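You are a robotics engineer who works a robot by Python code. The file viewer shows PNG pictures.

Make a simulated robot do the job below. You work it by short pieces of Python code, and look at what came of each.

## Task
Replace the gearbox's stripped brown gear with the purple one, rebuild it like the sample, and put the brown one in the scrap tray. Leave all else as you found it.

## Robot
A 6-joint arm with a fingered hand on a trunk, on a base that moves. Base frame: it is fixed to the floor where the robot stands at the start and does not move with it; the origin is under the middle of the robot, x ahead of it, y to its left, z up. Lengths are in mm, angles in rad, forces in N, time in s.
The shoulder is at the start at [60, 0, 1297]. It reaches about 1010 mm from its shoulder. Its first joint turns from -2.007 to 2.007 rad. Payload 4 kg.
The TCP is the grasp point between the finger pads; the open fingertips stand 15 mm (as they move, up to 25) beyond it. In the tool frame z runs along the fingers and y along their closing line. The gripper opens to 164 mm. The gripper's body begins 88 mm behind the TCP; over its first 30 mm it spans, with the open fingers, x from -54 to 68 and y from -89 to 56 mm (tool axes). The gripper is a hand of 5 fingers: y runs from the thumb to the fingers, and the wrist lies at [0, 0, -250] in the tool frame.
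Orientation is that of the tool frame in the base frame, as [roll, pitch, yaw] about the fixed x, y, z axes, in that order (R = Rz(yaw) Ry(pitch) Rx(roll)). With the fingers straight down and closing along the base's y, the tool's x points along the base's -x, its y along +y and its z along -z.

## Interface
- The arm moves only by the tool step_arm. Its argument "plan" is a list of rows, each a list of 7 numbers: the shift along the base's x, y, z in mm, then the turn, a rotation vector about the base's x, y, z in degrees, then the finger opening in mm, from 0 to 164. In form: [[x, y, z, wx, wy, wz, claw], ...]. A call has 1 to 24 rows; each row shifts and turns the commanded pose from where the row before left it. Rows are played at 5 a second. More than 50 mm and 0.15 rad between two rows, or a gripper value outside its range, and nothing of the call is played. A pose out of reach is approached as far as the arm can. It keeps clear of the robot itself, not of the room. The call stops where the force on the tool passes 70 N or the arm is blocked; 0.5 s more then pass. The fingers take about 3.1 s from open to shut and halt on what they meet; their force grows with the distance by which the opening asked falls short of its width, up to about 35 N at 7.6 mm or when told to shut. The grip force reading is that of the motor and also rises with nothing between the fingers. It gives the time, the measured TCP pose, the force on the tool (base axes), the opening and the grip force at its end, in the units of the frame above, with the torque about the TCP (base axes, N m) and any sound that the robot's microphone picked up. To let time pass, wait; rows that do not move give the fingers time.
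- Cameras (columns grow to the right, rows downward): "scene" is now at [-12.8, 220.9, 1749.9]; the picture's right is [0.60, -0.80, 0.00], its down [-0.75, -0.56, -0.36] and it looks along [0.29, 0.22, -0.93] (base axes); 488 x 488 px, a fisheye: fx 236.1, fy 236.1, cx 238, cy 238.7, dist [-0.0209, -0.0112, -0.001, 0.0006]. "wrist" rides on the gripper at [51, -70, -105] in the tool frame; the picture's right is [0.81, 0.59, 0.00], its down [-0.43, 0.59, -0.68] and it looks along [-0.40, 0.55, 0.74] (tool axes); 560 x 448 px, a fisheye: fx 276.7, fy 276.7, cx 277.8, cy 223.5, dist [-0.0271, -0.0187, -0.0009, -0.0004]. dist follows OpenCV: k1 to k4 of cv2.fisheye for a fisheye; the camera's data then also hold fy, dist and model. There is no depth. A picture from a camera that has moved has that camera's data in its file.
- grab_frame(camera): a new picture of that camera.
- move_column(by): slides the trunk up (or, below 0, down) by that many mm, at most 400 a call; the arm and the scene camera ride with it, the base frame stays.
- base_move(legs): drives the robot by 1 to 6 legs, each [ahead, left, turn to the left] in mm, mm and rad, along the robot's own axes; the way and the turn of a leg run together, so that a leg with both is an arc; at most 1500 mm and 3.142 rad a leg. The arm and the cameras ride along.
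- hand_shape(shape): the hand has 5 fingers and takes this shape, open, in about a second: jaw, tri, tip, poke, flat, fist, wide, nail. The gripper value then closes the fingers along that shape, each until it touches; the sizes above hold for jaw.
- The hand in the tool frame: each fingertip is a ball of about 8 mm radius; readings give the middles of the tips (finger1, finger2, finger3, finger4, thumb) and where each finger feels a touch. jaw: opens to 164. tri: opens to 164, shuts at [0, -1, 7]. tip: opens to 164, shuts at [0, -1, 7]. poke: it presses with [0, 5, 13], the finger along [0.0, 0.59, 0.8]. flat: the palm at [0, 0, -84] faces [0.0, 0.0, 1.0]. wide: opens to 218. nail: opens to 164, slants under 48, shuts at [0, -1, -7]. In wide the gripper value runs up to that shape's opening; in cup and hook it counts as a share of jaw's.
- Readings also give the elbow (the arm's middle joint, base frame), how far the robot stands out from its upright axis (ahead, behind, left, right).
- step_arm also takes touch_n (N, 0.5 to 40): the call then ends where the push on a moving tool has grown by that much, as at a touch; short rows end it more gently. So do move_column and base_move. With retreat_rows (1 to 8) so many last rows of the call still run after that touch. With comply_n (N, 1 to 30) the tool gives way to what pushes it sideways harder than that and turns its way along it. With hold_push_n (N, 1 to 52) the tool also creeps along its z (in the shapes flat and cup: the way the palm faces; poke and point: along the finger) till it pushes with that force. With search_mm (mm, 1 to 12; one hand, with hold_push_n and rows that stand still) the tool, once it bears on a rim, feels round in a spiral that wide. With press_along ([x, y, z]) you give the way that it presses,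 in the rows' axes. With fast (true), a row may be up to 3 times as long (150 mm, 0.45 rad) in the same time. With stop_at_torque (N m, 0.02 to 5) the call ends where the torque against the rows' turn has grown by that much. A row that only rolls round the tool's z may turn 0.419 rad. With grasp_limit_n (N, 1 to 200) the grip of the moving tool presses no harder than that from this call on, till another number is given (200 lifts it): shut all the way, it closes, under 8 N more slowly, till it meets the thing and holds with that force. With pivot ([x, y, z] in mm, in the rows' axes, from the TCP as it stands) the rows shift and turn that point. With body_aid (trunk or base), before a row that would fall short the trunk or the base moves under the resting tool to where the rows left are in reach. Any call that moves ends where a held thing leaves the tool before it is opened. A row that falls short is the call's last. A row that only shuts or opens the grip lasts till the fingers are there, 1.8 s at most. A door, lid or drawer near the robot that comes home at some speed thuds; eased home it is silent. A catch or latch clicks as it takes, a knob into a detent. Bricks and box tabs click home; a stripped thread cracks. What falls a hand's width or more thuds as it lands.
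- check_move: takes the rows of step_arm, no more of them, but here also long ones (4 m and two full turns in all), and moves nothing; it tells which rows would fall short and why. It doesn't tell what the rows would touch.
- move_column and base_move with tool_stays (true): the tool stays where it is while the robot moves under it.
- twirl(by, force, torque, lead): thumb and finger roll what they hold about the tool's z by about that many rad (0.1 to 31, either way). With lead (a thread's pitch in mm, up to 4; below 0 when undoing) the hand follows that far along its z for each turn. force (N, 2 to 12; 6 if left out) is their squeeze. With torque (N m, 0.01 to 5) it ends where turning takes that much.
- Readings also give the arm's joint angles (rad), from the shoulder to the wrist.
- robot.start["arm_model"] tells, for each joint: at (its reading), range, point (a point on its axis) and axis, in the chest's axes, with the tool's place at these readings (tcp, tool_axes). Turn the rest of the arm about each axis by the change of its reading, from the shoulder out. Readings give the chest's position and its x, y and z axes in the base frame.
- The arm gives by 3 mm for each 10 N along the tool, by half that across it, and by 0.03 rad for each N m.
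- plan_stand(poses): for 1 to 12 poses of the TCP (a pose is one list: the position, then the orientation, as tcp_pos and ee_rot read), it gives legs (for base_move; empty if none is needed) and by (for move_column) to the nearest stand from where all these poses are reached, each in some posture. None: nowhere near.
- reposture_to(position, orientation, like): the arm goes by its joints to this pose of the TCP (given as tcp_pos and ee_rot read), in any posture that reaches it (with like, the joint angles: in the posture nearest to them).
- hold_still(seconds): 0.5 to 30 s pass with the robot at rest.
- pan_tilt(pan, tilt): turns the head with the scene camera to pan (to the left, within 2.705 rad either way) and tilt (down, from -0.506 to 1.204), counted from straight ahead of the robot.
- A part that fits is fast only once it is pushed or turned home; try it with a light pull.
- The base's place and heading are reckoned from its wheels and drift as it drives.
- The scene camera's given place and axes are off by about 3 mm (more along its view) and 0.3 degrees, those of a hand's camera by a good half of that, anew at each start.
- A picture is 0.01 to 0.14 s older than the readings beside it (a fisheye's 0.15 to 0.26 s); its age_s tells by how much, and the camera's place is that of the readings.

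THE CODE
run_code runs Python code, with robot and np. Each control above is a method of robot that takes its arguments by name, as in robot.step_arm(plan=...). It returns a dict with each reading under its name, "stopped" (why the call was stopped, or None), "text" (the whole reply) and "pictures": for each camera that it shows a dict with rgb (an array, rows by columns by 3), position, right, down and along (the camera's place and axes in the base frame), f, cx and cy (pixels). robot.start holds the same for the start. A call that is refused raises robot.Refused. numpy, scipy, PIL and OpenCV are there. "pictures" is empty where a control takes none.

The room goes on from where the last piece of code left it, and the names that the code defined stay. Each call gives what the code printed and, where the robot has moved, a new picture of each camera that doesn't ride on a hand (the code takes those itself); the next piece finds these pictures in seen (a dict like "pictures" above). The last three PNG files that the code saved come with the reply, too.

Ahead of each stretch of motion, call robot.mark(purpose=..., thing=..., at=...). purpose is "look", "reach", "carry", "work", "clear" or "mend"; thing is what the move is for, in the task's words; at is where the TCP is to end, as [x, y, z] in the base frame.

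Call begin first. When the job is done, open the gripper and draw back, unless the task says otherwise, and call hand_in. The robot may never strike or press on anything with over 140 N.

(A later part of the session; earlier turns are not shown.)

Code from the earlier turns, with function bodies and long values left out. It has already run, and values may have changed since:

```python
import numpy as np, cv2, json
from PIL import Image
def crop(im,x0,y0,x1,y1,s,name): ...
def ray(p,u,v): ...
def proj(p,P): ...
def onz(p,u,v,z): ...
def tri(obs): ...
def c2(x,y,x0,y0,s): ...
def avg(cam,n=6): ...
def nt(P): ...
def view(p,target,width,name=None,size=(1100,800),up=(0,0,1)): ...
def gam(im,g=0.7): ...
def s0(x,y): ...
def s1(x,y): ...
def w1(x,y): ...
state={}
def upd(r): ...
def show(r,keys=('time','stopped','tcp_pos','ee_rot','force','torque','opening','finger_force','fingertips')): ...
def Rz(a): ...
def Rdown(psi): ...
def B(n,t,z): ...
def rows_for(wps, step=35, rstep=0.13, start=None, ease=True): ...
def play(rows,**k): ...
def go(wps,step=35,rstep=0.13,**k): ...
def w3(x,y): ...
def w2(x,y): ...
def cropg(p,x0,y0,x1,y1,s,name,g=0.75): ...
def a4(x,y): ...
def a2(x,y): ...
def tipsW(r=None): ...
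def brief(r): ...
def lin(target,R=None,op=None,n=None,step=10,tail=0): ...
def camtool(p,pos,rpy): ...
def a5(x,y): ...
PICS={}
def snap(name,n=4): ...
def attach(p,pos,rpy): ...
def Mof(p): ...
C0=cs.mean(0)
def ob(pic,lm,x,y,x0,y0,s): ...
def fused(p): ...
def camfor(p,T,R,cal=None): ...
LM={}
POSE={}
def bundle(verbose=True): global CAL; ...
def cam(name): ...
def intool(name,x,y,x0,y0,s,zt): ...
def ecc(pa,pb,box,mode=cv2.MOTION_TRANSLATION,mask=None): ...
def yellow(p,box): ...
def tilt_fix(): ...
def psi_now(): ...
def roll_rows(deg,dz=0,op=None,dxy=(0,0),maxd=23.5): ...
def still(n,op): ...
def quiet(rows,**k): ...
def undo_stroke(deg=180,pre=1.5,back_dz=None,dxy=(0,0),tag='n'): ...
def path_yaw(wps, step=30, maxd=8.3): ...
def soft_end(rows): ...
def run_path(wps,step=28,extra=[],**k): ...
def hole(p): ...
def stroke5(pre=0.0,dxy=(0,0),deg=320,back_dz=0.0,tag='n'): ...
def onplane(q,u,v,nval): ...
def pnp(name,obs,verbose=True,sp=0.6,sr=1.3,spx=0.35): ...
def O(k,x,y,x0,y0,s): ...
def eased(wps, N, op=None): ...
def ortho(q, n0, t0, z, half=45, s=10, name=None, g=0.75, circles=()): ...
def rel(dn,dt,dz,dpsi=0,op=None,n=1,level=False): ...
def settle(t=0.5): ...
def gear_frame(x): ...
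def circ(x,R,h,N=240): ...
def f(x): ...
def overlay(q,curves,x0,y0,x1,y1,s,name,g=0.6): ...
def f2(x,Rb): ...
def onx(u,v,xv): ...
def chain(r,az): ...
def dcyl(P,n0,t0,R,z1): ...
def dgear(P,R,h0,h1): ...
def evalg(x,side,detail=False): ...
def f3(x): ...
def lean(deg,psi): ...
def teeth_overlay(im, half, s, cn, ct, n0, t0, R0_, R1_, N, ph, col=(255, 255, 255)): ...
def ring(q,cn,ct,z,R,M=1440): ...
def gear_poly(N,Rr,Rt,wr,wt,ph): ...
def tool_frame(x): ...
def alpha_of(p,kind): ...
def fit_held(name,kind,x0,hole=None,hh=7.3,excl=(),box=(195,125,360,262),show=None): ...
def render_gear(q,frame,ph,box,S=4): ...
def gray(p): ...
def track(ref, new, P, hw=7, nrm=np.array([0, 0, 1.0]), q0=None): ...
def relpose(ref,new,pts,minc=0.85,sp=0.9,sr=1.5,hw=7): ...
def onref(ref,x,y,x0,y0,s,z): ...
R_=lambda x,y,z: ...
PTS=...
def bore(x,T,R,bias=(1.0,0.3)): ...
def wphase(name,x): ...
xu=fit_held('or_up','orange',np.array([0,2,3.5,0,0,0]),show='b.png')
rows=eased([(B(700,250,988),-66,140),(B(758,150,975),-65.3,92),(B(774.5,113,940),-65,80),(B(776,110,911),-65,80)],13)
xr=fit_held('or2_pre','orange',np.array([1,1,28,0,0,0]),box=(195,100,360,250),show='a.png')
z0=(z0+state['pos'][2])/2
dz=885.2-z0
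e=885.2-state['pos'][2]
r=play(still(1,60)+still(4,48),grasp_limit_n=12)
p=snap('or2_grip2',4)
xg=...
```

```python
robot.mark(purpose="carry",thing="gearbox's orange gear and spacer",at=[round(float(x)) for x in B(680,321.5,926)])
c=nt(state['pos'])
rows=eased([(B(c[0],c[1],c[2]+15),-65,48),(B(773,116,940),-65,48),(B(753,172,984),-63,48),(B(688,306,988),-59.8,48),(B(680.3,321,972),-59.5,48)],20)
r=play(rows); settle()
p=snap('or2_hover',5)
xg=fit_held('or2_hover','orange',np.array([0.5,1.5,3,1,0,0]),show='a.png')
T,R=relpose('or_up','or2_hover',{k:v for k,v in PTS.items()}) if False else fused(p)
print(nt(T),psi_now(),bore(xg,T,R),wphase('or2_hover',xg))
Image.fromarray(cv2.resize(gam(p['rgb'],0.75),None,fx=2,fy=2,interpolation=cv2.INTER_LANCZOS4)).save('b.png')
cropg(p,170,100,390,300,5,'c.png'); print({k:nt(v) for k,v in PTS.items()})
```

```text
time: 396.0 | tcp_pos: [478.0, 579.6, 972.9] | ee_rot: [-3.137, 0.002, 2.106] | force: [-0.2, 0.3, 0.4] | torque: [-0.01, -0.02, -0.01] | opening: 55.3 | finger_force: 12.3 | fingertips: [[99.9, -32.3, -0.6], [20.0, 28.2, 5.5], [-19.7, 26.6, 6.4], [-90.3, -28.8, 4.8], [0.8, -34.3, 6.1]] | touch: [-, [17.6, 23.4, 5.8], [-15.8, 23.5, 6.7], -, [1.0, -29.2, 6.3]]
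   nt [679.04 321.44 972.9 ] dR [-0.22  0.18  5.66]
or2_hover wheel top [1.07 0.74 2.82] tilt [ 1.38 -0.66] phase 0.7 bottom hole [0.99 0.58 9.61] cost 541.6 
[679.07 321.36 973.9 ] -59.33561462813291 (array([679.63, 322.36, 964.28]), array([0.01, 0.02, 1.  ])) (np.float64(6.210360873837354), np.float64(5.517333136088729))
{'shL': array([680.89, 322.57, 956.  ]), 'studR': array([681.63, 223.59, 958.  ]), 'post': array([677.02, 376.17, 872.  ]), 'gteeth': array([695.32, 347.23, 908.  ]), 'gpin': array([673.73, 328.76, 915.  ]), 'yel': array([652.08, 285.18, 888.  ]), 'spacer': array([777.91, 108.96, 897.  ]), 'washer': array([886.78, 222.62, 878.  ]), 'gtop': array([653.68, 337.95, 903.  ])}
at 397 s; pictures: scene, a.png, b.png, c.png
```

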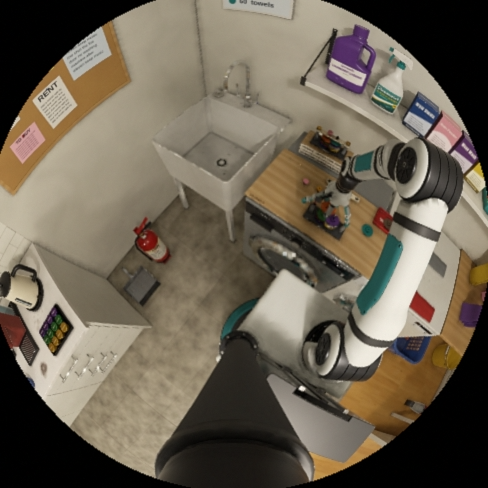

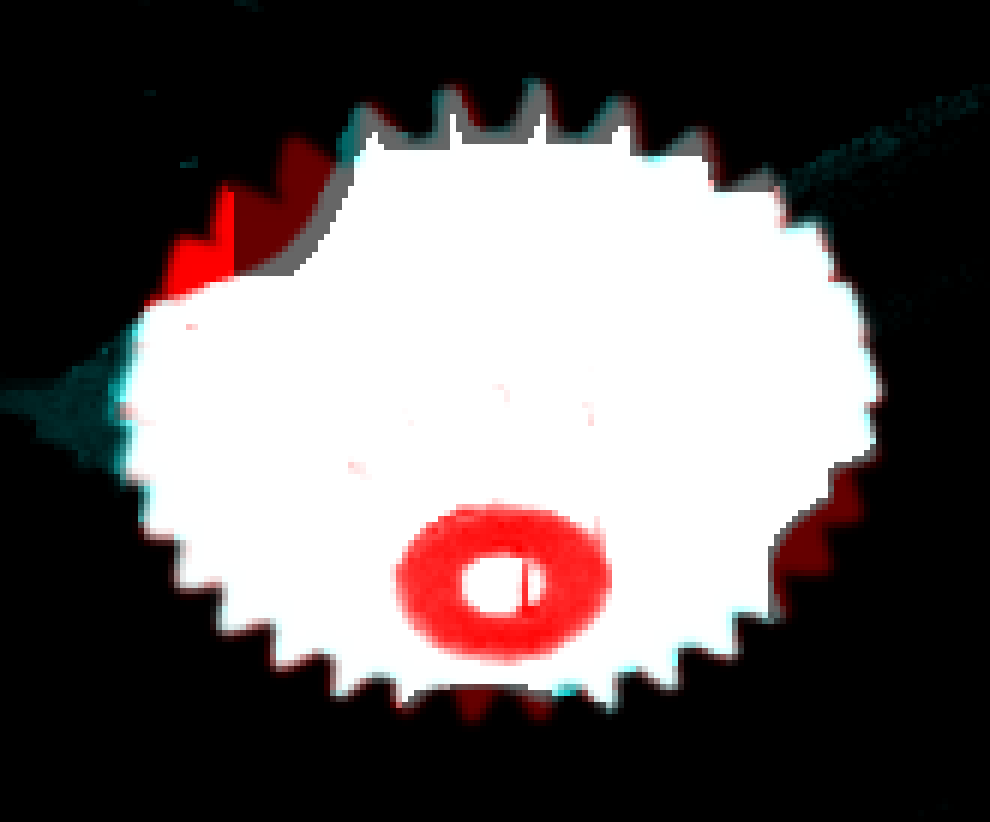

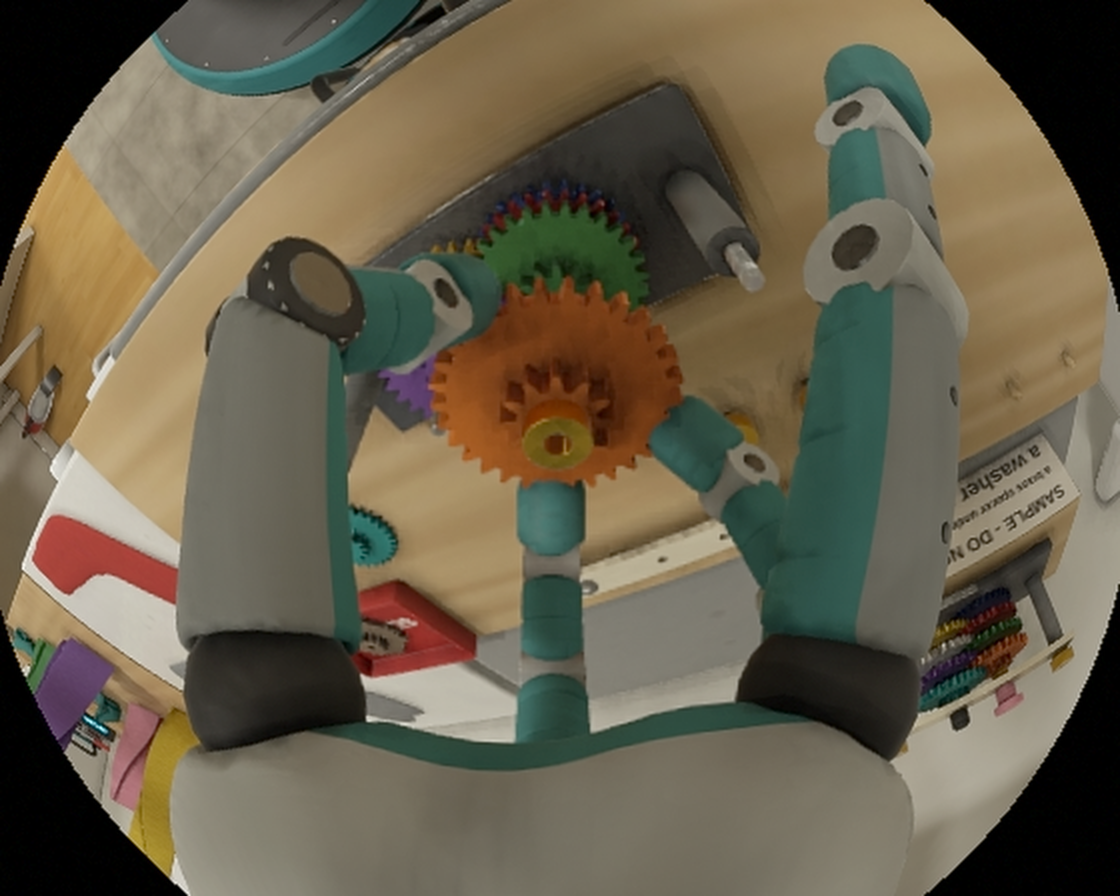

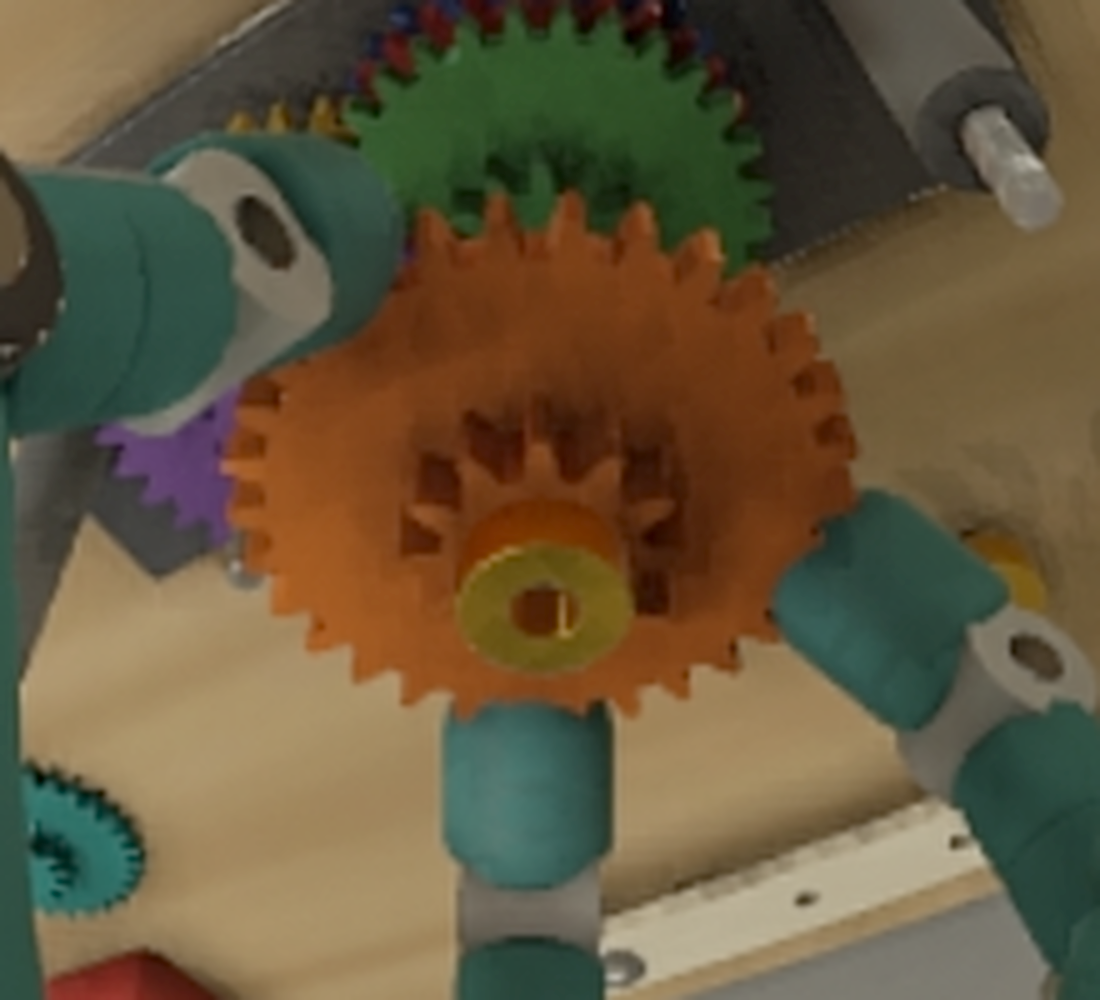

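```python
P2={'studL':B(681.4,379.4,958.5),'postT':B(676,379.4,938.3),'post':PTS['post'],'gtop':PTS['gtop'],'g2':B(662,346,908),'g3':B(652,312,905),'baseFL':LM['baseFL'],'teal':B(776.7,108.7,875)}
for nm in ('or2_hover','or_up'):
    for ref in ('bw_fell2','pu_hover2'):
        pts={k:v for k,v in P2.items() if k!='teal' and not(ref=='pu_hover2' and k in('studL','postT'))}
        POSE.pop(nm,None)
        T,R=relpose(ref,nm,pts)
        print('   ',ref,bore(xg if nm=='or2_hover' else xu,T,R))
# direct: hover against or_up
POSE.pop('or2_hover',None)
T,R=relpose('or_up','or2_hover',{k:v for k,v in P2.items()}); print(bore(xg,T,R), bore(xu,*POSE['or_up']))
Image.fromarray(cv2.resize(gam(PICS['bw_fell2']['rgb'],0.75),None,fx=2,fy=2,interpolation=cv2.INTER_LANCZOS4)).save('b.png')
```

```text
weak studL 0.56
  weak gtop 0.63
  weak g2 0.8
  weak g3 0.76
  weak baseFL 0.29
or2_hover tcp [679.8  321.72 974.29] corr [ 0.51  0.64  0.39  1.91  1.53 -0.12] res [-0.5  0.5  2.3 -3.3]
    bw_fell2 (array([680.36, 322.74, 964.67]), array([0.01, 0.02, 1.  ]))
  weak gtop 0.74
  weak g3 0.7
or2_hover tcp [677.57 321.6  973.29] corr [-1.46 -0.42 -0.6   0.98  0.07 -0.24] res [ 3.8 -0.7 -6.9 -0.1  0.1  3.4]
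    pu_hover2 (array([678.13, 322.61, 963.68]), array([0.01, 0.02, 1.  ]))
  weak studL 0.58
  weak gtop 0.58
  weak g3 0.67
  weak baseFL 0.26
or_up tcp [678.27 323.11 971.75] corr [-1.31 -0.01  0.06  0.93  0.6   1.02] res [-0.2 -0.1  2.4 -0.8 -0.2  1.3]
    bw_fell2 (array([679.64, 323.6 , 961.55]), array([0.  , 0.01, 1.  ]))
  weak gtop 0.65
  weak g3 0.64
or_up tcp [679.25 323.15 971.62] corr [-0.43  0.45 -0.06  1.12  0.15 -0.27] res [ 0.8 -1.7 -0.9  0.   0.1  1. ]
    pu_hover2 (array([680.63, 323.64, 961.43]), array([0.  , 0.01, 1.  ]))
  weak gtop 0.81
  weak g3 0.78
or2_hover tcp [679.88 321.62 976.36] corr [0.62 0.57 2.46 0.59 0.11 0.8 ] res [ 0.3 -0.  -0.1  0.7  0.2 -0.2 -8.1 -3.6  0.1  0.3  0.3  0.1]
(array([680.44, 322.62, 966.74]), array([0.01, 0.02, 1.  ])) (array([680.63, 323.64, 961.43]), array([0.  , 0.01, 1.  ]))
at 397 s; pictures: b.png
```

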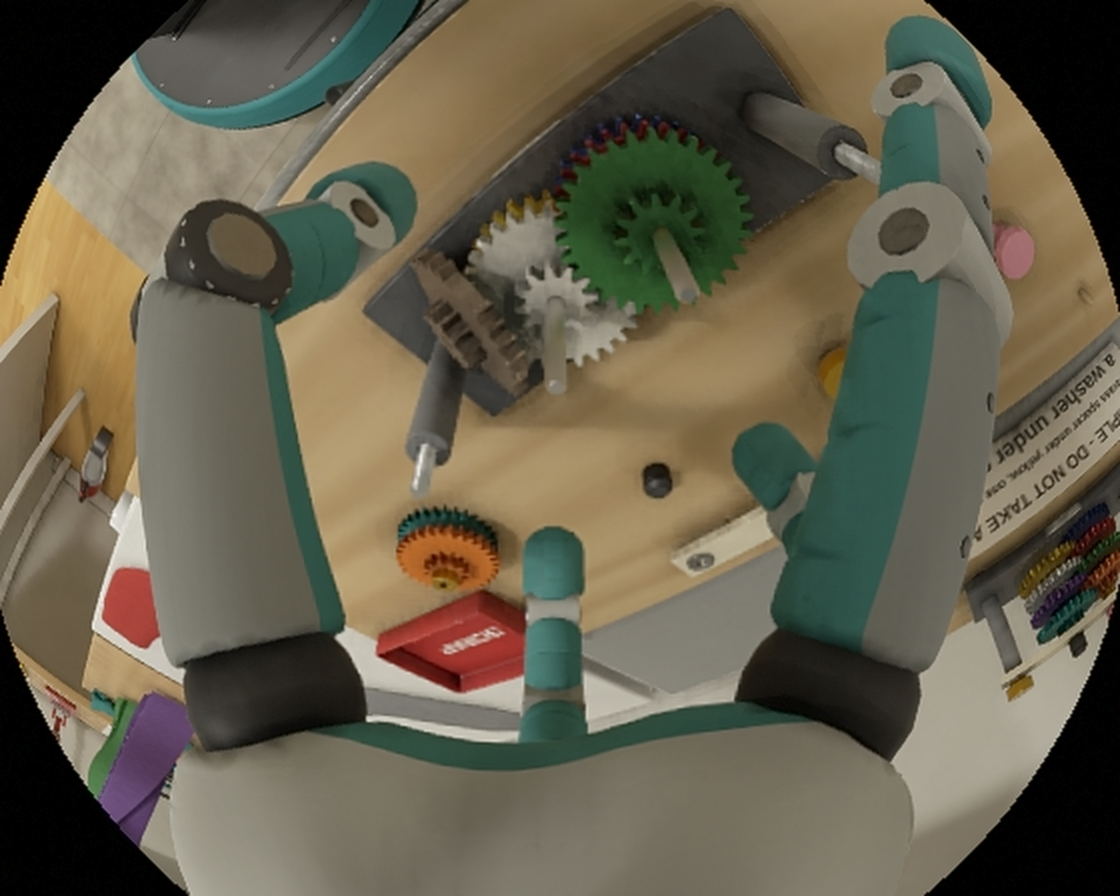

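```python
print({k:nt(v) for k,v in LM.items() if not k.startswith('_')})
def circ(n,t,z,r,N=40):
    a=np.linspace(0,2*np.pi,N+1); return np.array([B(n+r*np.cos(u),t+r*np.sin(u),z) for u in a])
POSE.pop('or2_hover',None); POSE.pop('or_up',None)
sL=nt(LM['studL'])
for nm,fn in (('or2_hover','a.png'),('or_up','b.png')):
    q=cam(nm); print(nm,nt(fused(PICS[nm])[0]))
    overlay(q,[circ(sL[0],sL[1],sL[2],2.2),circ(sL[0],sL[1],938.3,8),circ(681.4,322.05,908.1,32,90),np.array([LM['baseFL']+B(20,0,0),LM['baseFL'],LM['baseFL']+B(0,-20,0)])],230,30,400,170,7,fn)
    print({k:np.round((proj(q,LM[k])-[230,30]+0.5)*7-0.5) for k in ('studL','baseFL')})
```

```text
{'studR': array([681.94, 222.52, 958.24]), 'studL': array([681.36, 379.46, 958.5 ]), 'pink': array([681.57, 322.17, 964.15]), 'black': array([681.98, 279.37, 958.57]), 'baseFR': array([643.19, 206.33, 873.32]), 'baseFL': array([641.32, 395.52, 869.45]), 'brFR': array([669.24, 208.97, 945.23]), 'brFL': array([668.14, 393.54, 944.06]), 'cube2': array([807.75, 351.13, 869.51]), 'cube1': array([807.65, 401.08, 870.45]), 'baseBR': array([721.41, 207.  , 872.93]), 'shL': array([681.43, 322.05, 956.01]), 'shR': array([681.88, 279.83, 955.79]), 'brBR': array([695.03, 209.38, 944.94]), 'rail1': array([884.92, 251.41, 871.67]), 'rail2': array([887.82, 350.96, 869.53]), 'capP': array([812.89, 239.59, 875.39]), 'baseBL': array([718.8 , 396.08, 871.32]), 'nutRP': array([805.8 , 351.81, 883.26]), 'knobP': array([800.5 , 470.17, 881.44]), 'brBL': array([693.09, 393.77, 943.12]), 'nutLP': array([807.01, 400.95, 883.46])}
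or2_hover [679.07 321.36 973.9 ]
{'studL': array([1035.,  810.]), 'baseFL': array([758., 102.])}
or_up [679.45 322.56 971.68]
{'studL': array([1024.,  816.]), 'baseFL': array([740.,  94.])}
at 397 s; pictures: a.png, b.png
```

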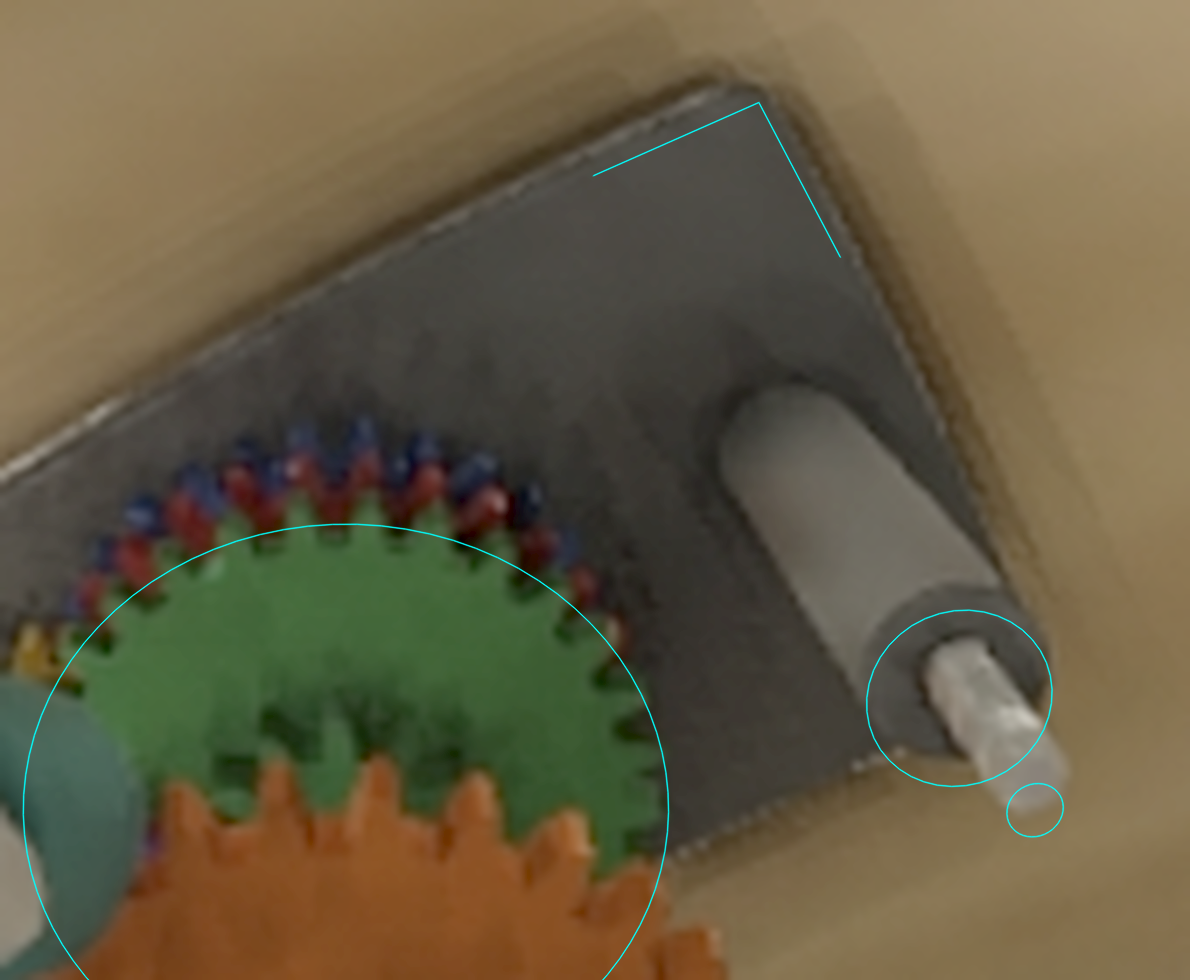

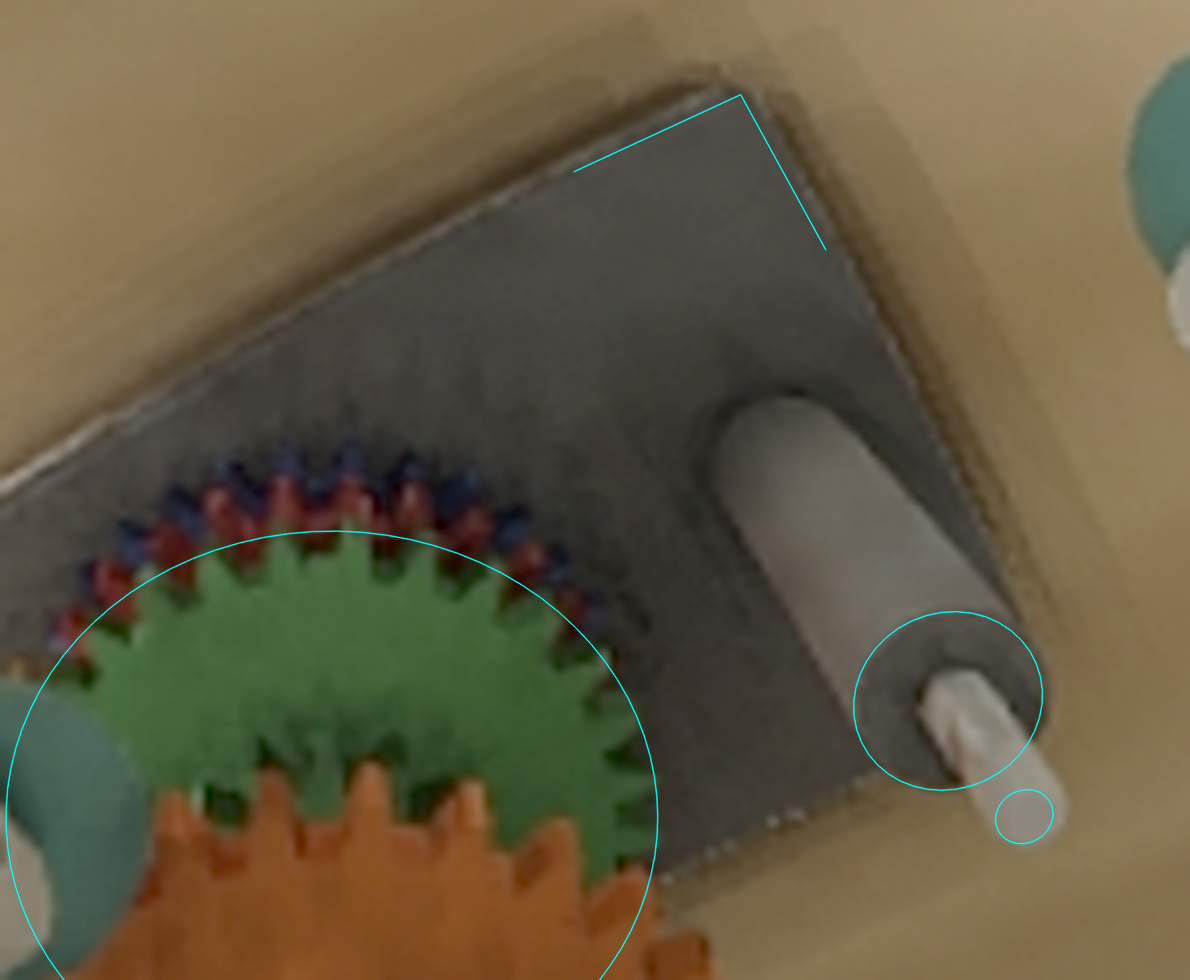

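```python
p=snap('or2_hover_b',5); p0=PICS['or2_hover']
print(np.abs(p['rgb'].astype(float)-p0['rgb']).mean(), nt(p['position']-p['R']@C0), nt(p['tcp']), p.get('age_s'))
pu=PICS['or_up']; print('or_up',nt(pu['position']-pu['R']@C0), nt(pu['tcp']))
pnp('or_up',[O('studL',1027,816,230,30,7),O('baseFL',735,92,230,30,7)])
P3={'studL':B(681.4,379.4,958.5),'postT':B(676,379.4,938.3),'postT2':B(681.4,379.4,940),'post':PTS['post'],'baseFL':LM['baseFL'],'teal':B(776.7,108.7,875),'baseBR':LM['baseBR'],'washer':PTS['washer'],'g2':B(662,346,908),'nut':LM['nutRP']}
T,R=relpose('or_up','or2_hover_b',P3,sp=2.5,sr=2.5); print(bore(xg,T,R), bore(xu,*POSE['or_up']))
q=cam('or2_hover_b')
overlay(q,[circ(sL[0],sL[1],sL[2],2.2),circ(sL[0],sL[1],938.3,8),circ(681.4,322.05,908.1,32,90),circ(681.9,279.8,955.8,2.2),circ(681.9,279.8,915.4,32,90),circ(776.7,108.7,868.3,32,90)],160,30,400,300,4,'a.png')
```

```text
1.2154536033163266 [679.   321.28 974.61] [679.09 321.31 973.2 ] 0.191
or_up [680.23 322.79 972.86] [678.75 322.24 970.6 ]
or_up tcp [679.66 322.53 971.34] corr [ 0.2   0.06 -0.34  0.69 -0.12 -0.42] res [-0.4 -0.1  0.6  0.1]
or2_hover_b tcp [680.82 321.21 975.41] corr [ 1.65  0.61  1.51 -3.25  0.51 -1.77] res [ 0.1 -0.2 -0.3  0.4 -0.1  0.4  0.4 -0.3  0.1 -0.2  0.5  0.3 -0.   0.1 -0.6  0.4  0.2 -0.2 -0.6 -2.5]
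(array([681.37, 322.19, 965.79]), array([0.01, 0.02, 1.  ])) (array([681.04, 323.01, 961.15]), array([0.  , 0.01, 1.  ]))
at 397 s; pictures: a.png
```

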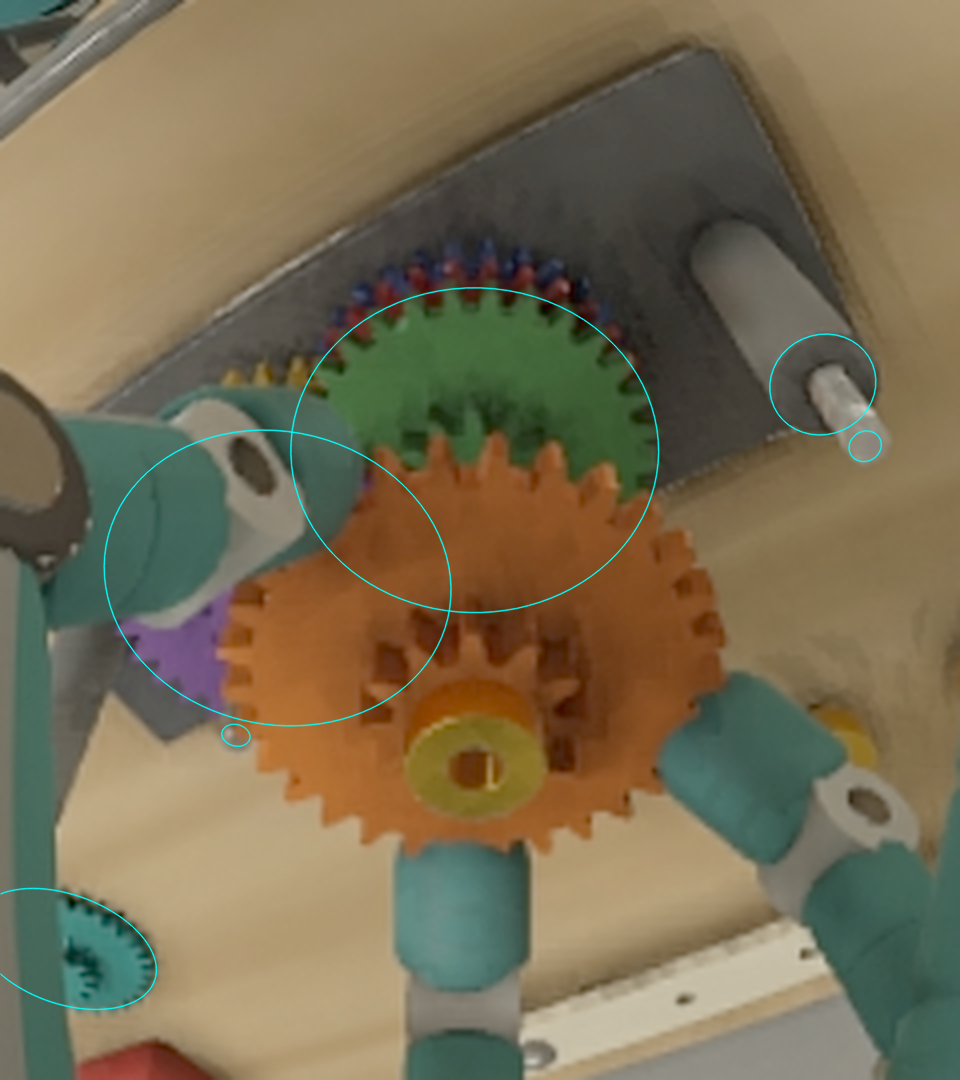

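```python
r=quiet(rel(0,0.1,-5,0.3,48)+rel(0,0,-2.5,0,48),touch_n=2.5); print(r['stopped']); settle()
p=snap('or2_h2',5)
print(nt(p['position']-p['R']@C0), nt(p['tcp']))
xg2=fit_held('or2_h2','orange',xg)
T,R=relpose('or_up','or2_h2',P3,sp=1.2,sr=2); print(bore(xg2,T,R), wphase('or2_h2',xg2))
q=cam('or2_h2')
overlay(q,[circ(sL[0],sL[1],sL[2],2.2),circ(sL[0],sL[1],938.3,8),circ(681.4,322.05,908.1,32,90),circ(681.9,279.8,955.8,2.2),circ(681.9,279.8,915.4,32,90),circ(776.7,108.7,868.3,32,90)],160,30,400,300,4,'a.png')
```

```text
None
[679.93 321.21 966.55] [680.81 320.5  966.4 ]
or2_h2 wheel top [1.33 0.59 2.53] tilt [ 1.08 -1.27] phase 1.3 bottom hole [1.18 0.46 9.33] cost 532.3 
or2_h2 tcp [680.1  321.12 968.2 ] corr [-0.34  0.11  1.73  2.49 -0.81 -2.76] res [-0.3 -0.3  0.1  0.2 -0.   0.4  0.2 -0.2 -0.4 -0.1 -0.2  0.2  0.4 -0.1 -1.4 -0.4  0.2 -0.2  0.6  2.3]
(array([680.57, 322.31, 958.87]), array([-0.  ,  0.03,  1.  ])) (np.float64(6.585570404248848), np.float64(5.3342599418115855))
at 398 s; pictures: scene, a.png
```

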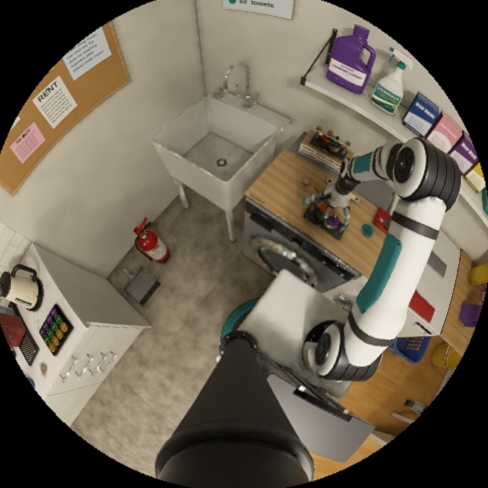

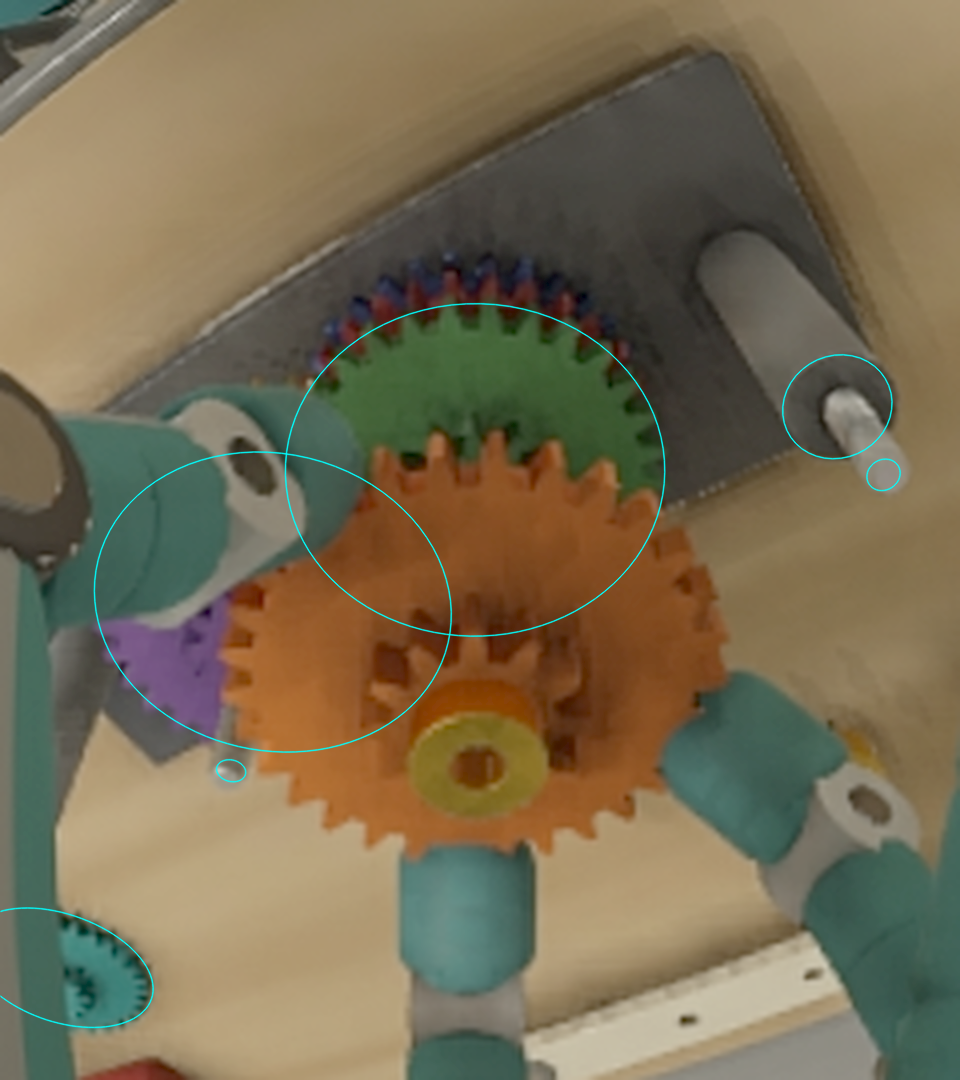

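```python
r=play(rel(0.4,0,-1.5,0,48)+rel(0,0,-7.5,0,48,n=5)+rel(0,0,-16,0,48,n=6),touch_n=2.5); settle()
p=snap('or2_in1',4); print(nt(state['pos']),nt(np.array(state['r']['mean force'])))
xg3=fit_held('or2_in1','orange',xg); print(wphase('or2_in1',xg3))
cropg(p,170,100,390,300,5,'c.png')
```

```text
time: 400.7 | tcp_pos: [479.2, 580.1, 941.5] | ee_rot: [-3.138, 0.002, 2.106] | force: [1.3, 1.4, -1.5] | torque: [0.05, 0.0, 0.01] | opening: 55.2 | finger_force: 11.9 | fingertips: [[99.9, -32.3, -0.6], [19.5, 27.9, 4.8], [-19.8, 27.1, 5.5], [-90.3, -28.8, 4.8], [0.8, -34.3, 6.1]] | touch: [-, [17.7, 23.1, 5.1], [-16.4, 23.0, 6.7], -, [0.8, -29.5, 6.3]]
   nt [680.34 321.39 941.5 ] dR [-0.2   0.13  5.66]
[680.2  321.34 941.6 ] [1.36 0.72 0.36]
or2_in1 wheel top [1.52 0.02 1.23] tilt [ 2.15 -1.69] phase 11.9 bottom hole [ 1.32 -0.24  8.02] cost 765.4 
(np.float64(5.433550064339439), np.float64(5.509225403564323))
at 401 s; pictures: scene, c.png
```

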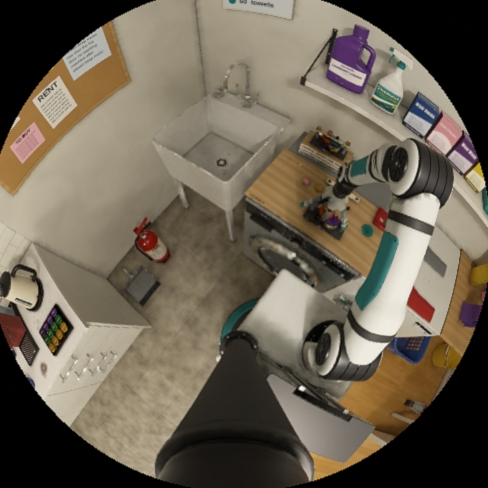

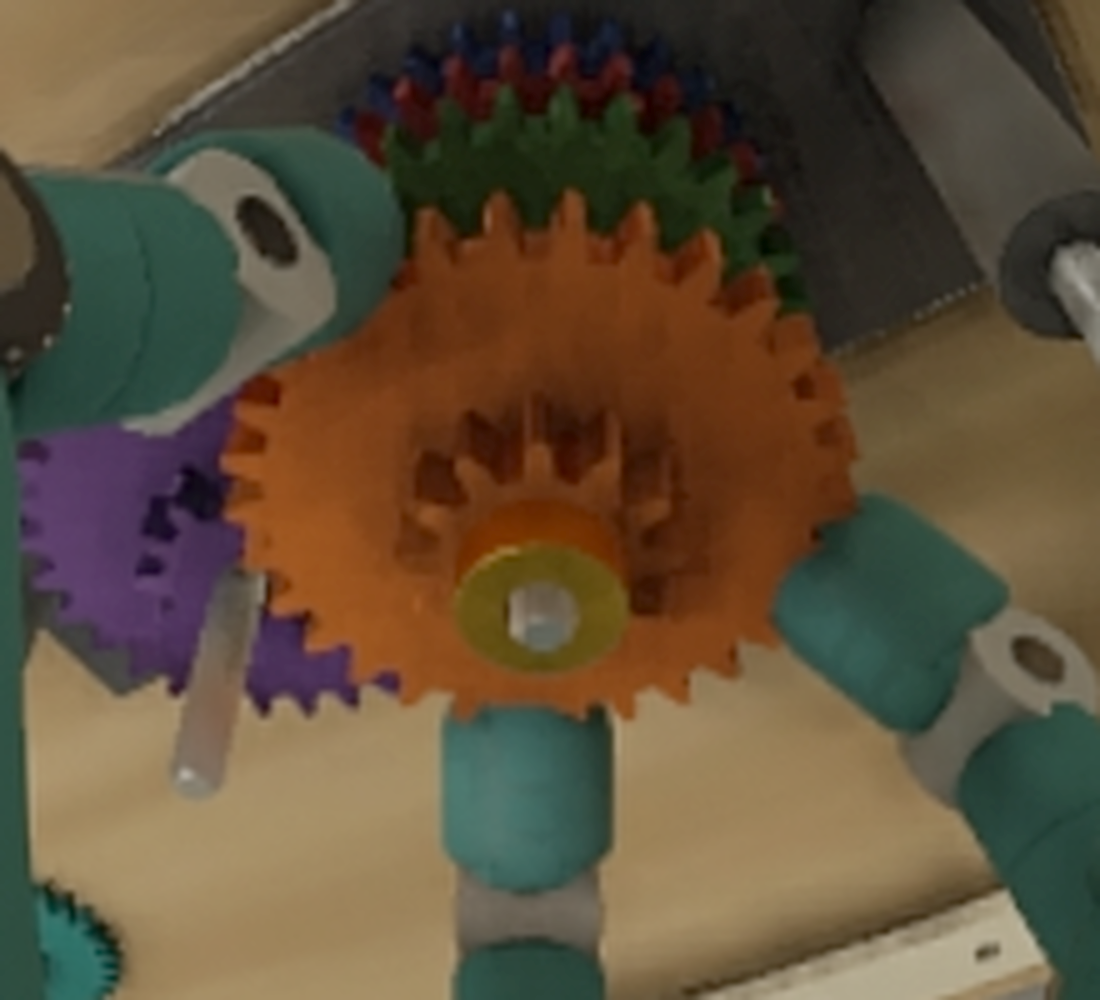

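```python
r=play(rel(0.3,0.15,-6,0.4,48,n=2)+rel(0,0,-13.5,0,48,n=9),touch_n=3); settle()
p=snap('or2_in2',4); print(nt(state['pos']),nt(fused(p)[0]),nt(np.array(state['r']['mean force'])))
cropg(p,150,100,390,300,5,'c.png'); cropg(PICS['or_grip'],150,100,390,300,5,'b.png')
```

```text
time: 404.1 | tcp_pos: [480.9, 579.6, 924.2] | ee_rot: [-3.137, 0.004, 2.115] | force: [-0.5, -1.0, 1.3] | torque: [0.01, 0.02, 0.0] | opening: 56.5 | finger_force: 12.4 | fingertips: [[99.9, -32.3, -0.6], [19.4, 26.8, 5.2], [-19.2, 25.9, 5.0], [-90.3, -28.8, 4.8], [-0.2, -32.3, 5.1]] | touch: [-, [16.2, 24.4, 4.9], [-15.9, 22.7, 4.0], -, [1.0, -29.3, 5.1]] | stopped in row 11: the force on the tool changed by as much as was asked; the commanded pose now lies on the row's line, as far along as the tool got
   nt [681.66 320.21 924.2 ] dR [-0.33  0.12  6.18]
[681.26 320.07 924.7 ] [680.82 320.15 924.3 ] [-0.63  0.09  1.83]
at 405 s; pictures: scene, c.png, b.png
```

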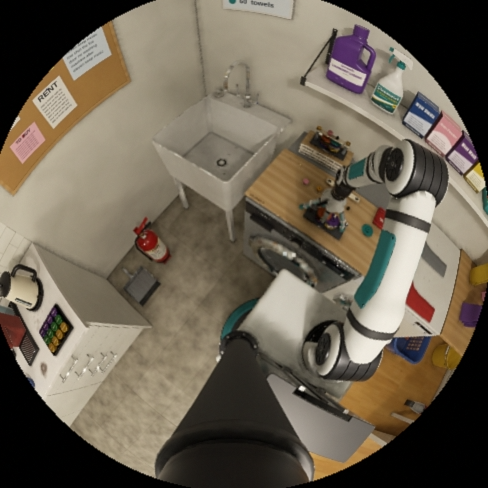

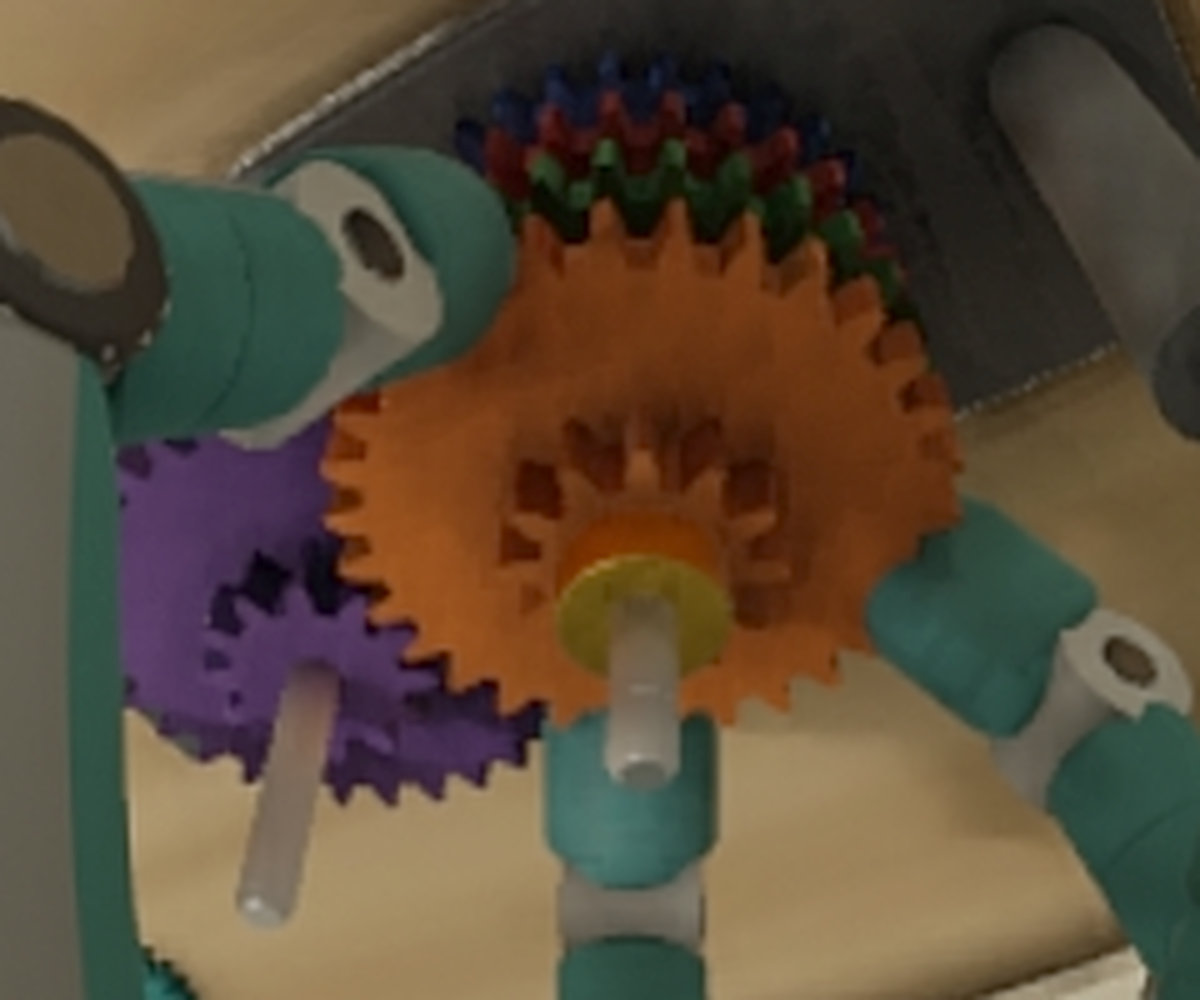

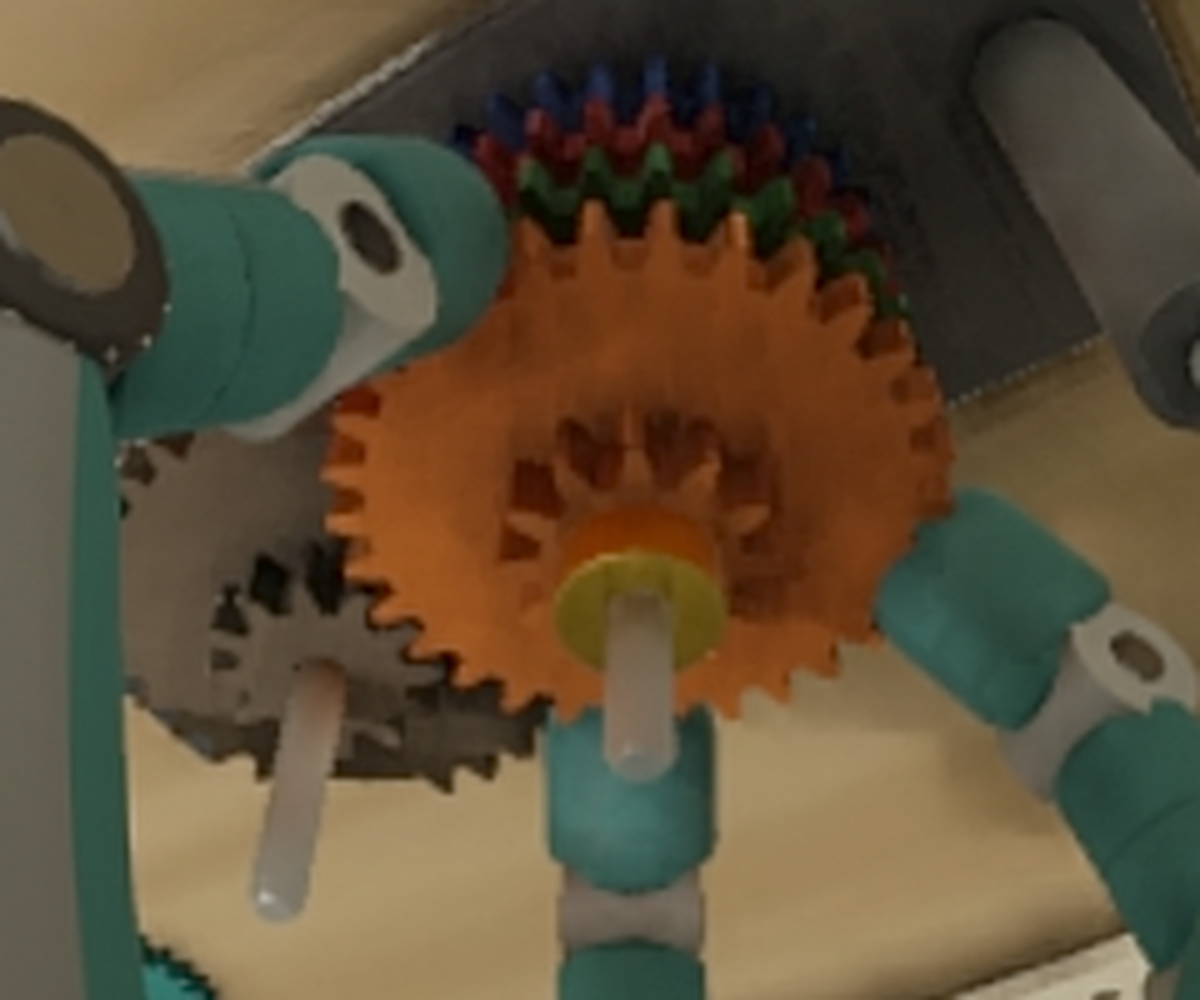

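```python
robot.mark(purpose="clear",thing="gearbox's orange gear and spacer",at=[round(float(x)) for x in B(690,305,986)])
r=quiet([[0,0,0,0,0,0,56],[0,0,0,0,0,0,62],[0,0,0,0,0,0,67],[0,0,1,0,0,0,72],[0,0,6,0,0,0,76],[0,0,16,0,0,0,79],[0,0,22,0,0,0,79]]+rel(2,-4,13,-1,79)+rel(3,-6,4,-1,79))
settle()
p=snap('or2_done',4); print(nt(fused(p)[0]),psi_now())
cropg(p,150,60,410,280,4,'b.png')
q=cam('or2_in2')
ims=[ortho(cam(nm),681.6,305,930,half=40,s=10,circles=[(681.4,322.05,13.7)]) for nm in ('or2_in2','or2_done')]
Image.fromarray(np.hstack(ims)).save('a.png')
cropg(PICS['teal_rel'],170,80,390,300,5,'c.png')
```

```text
[685.33 310.2  986.11] -60.653336918904856
at 408 s; pictures: scene, b.png, a.png, c.png
```

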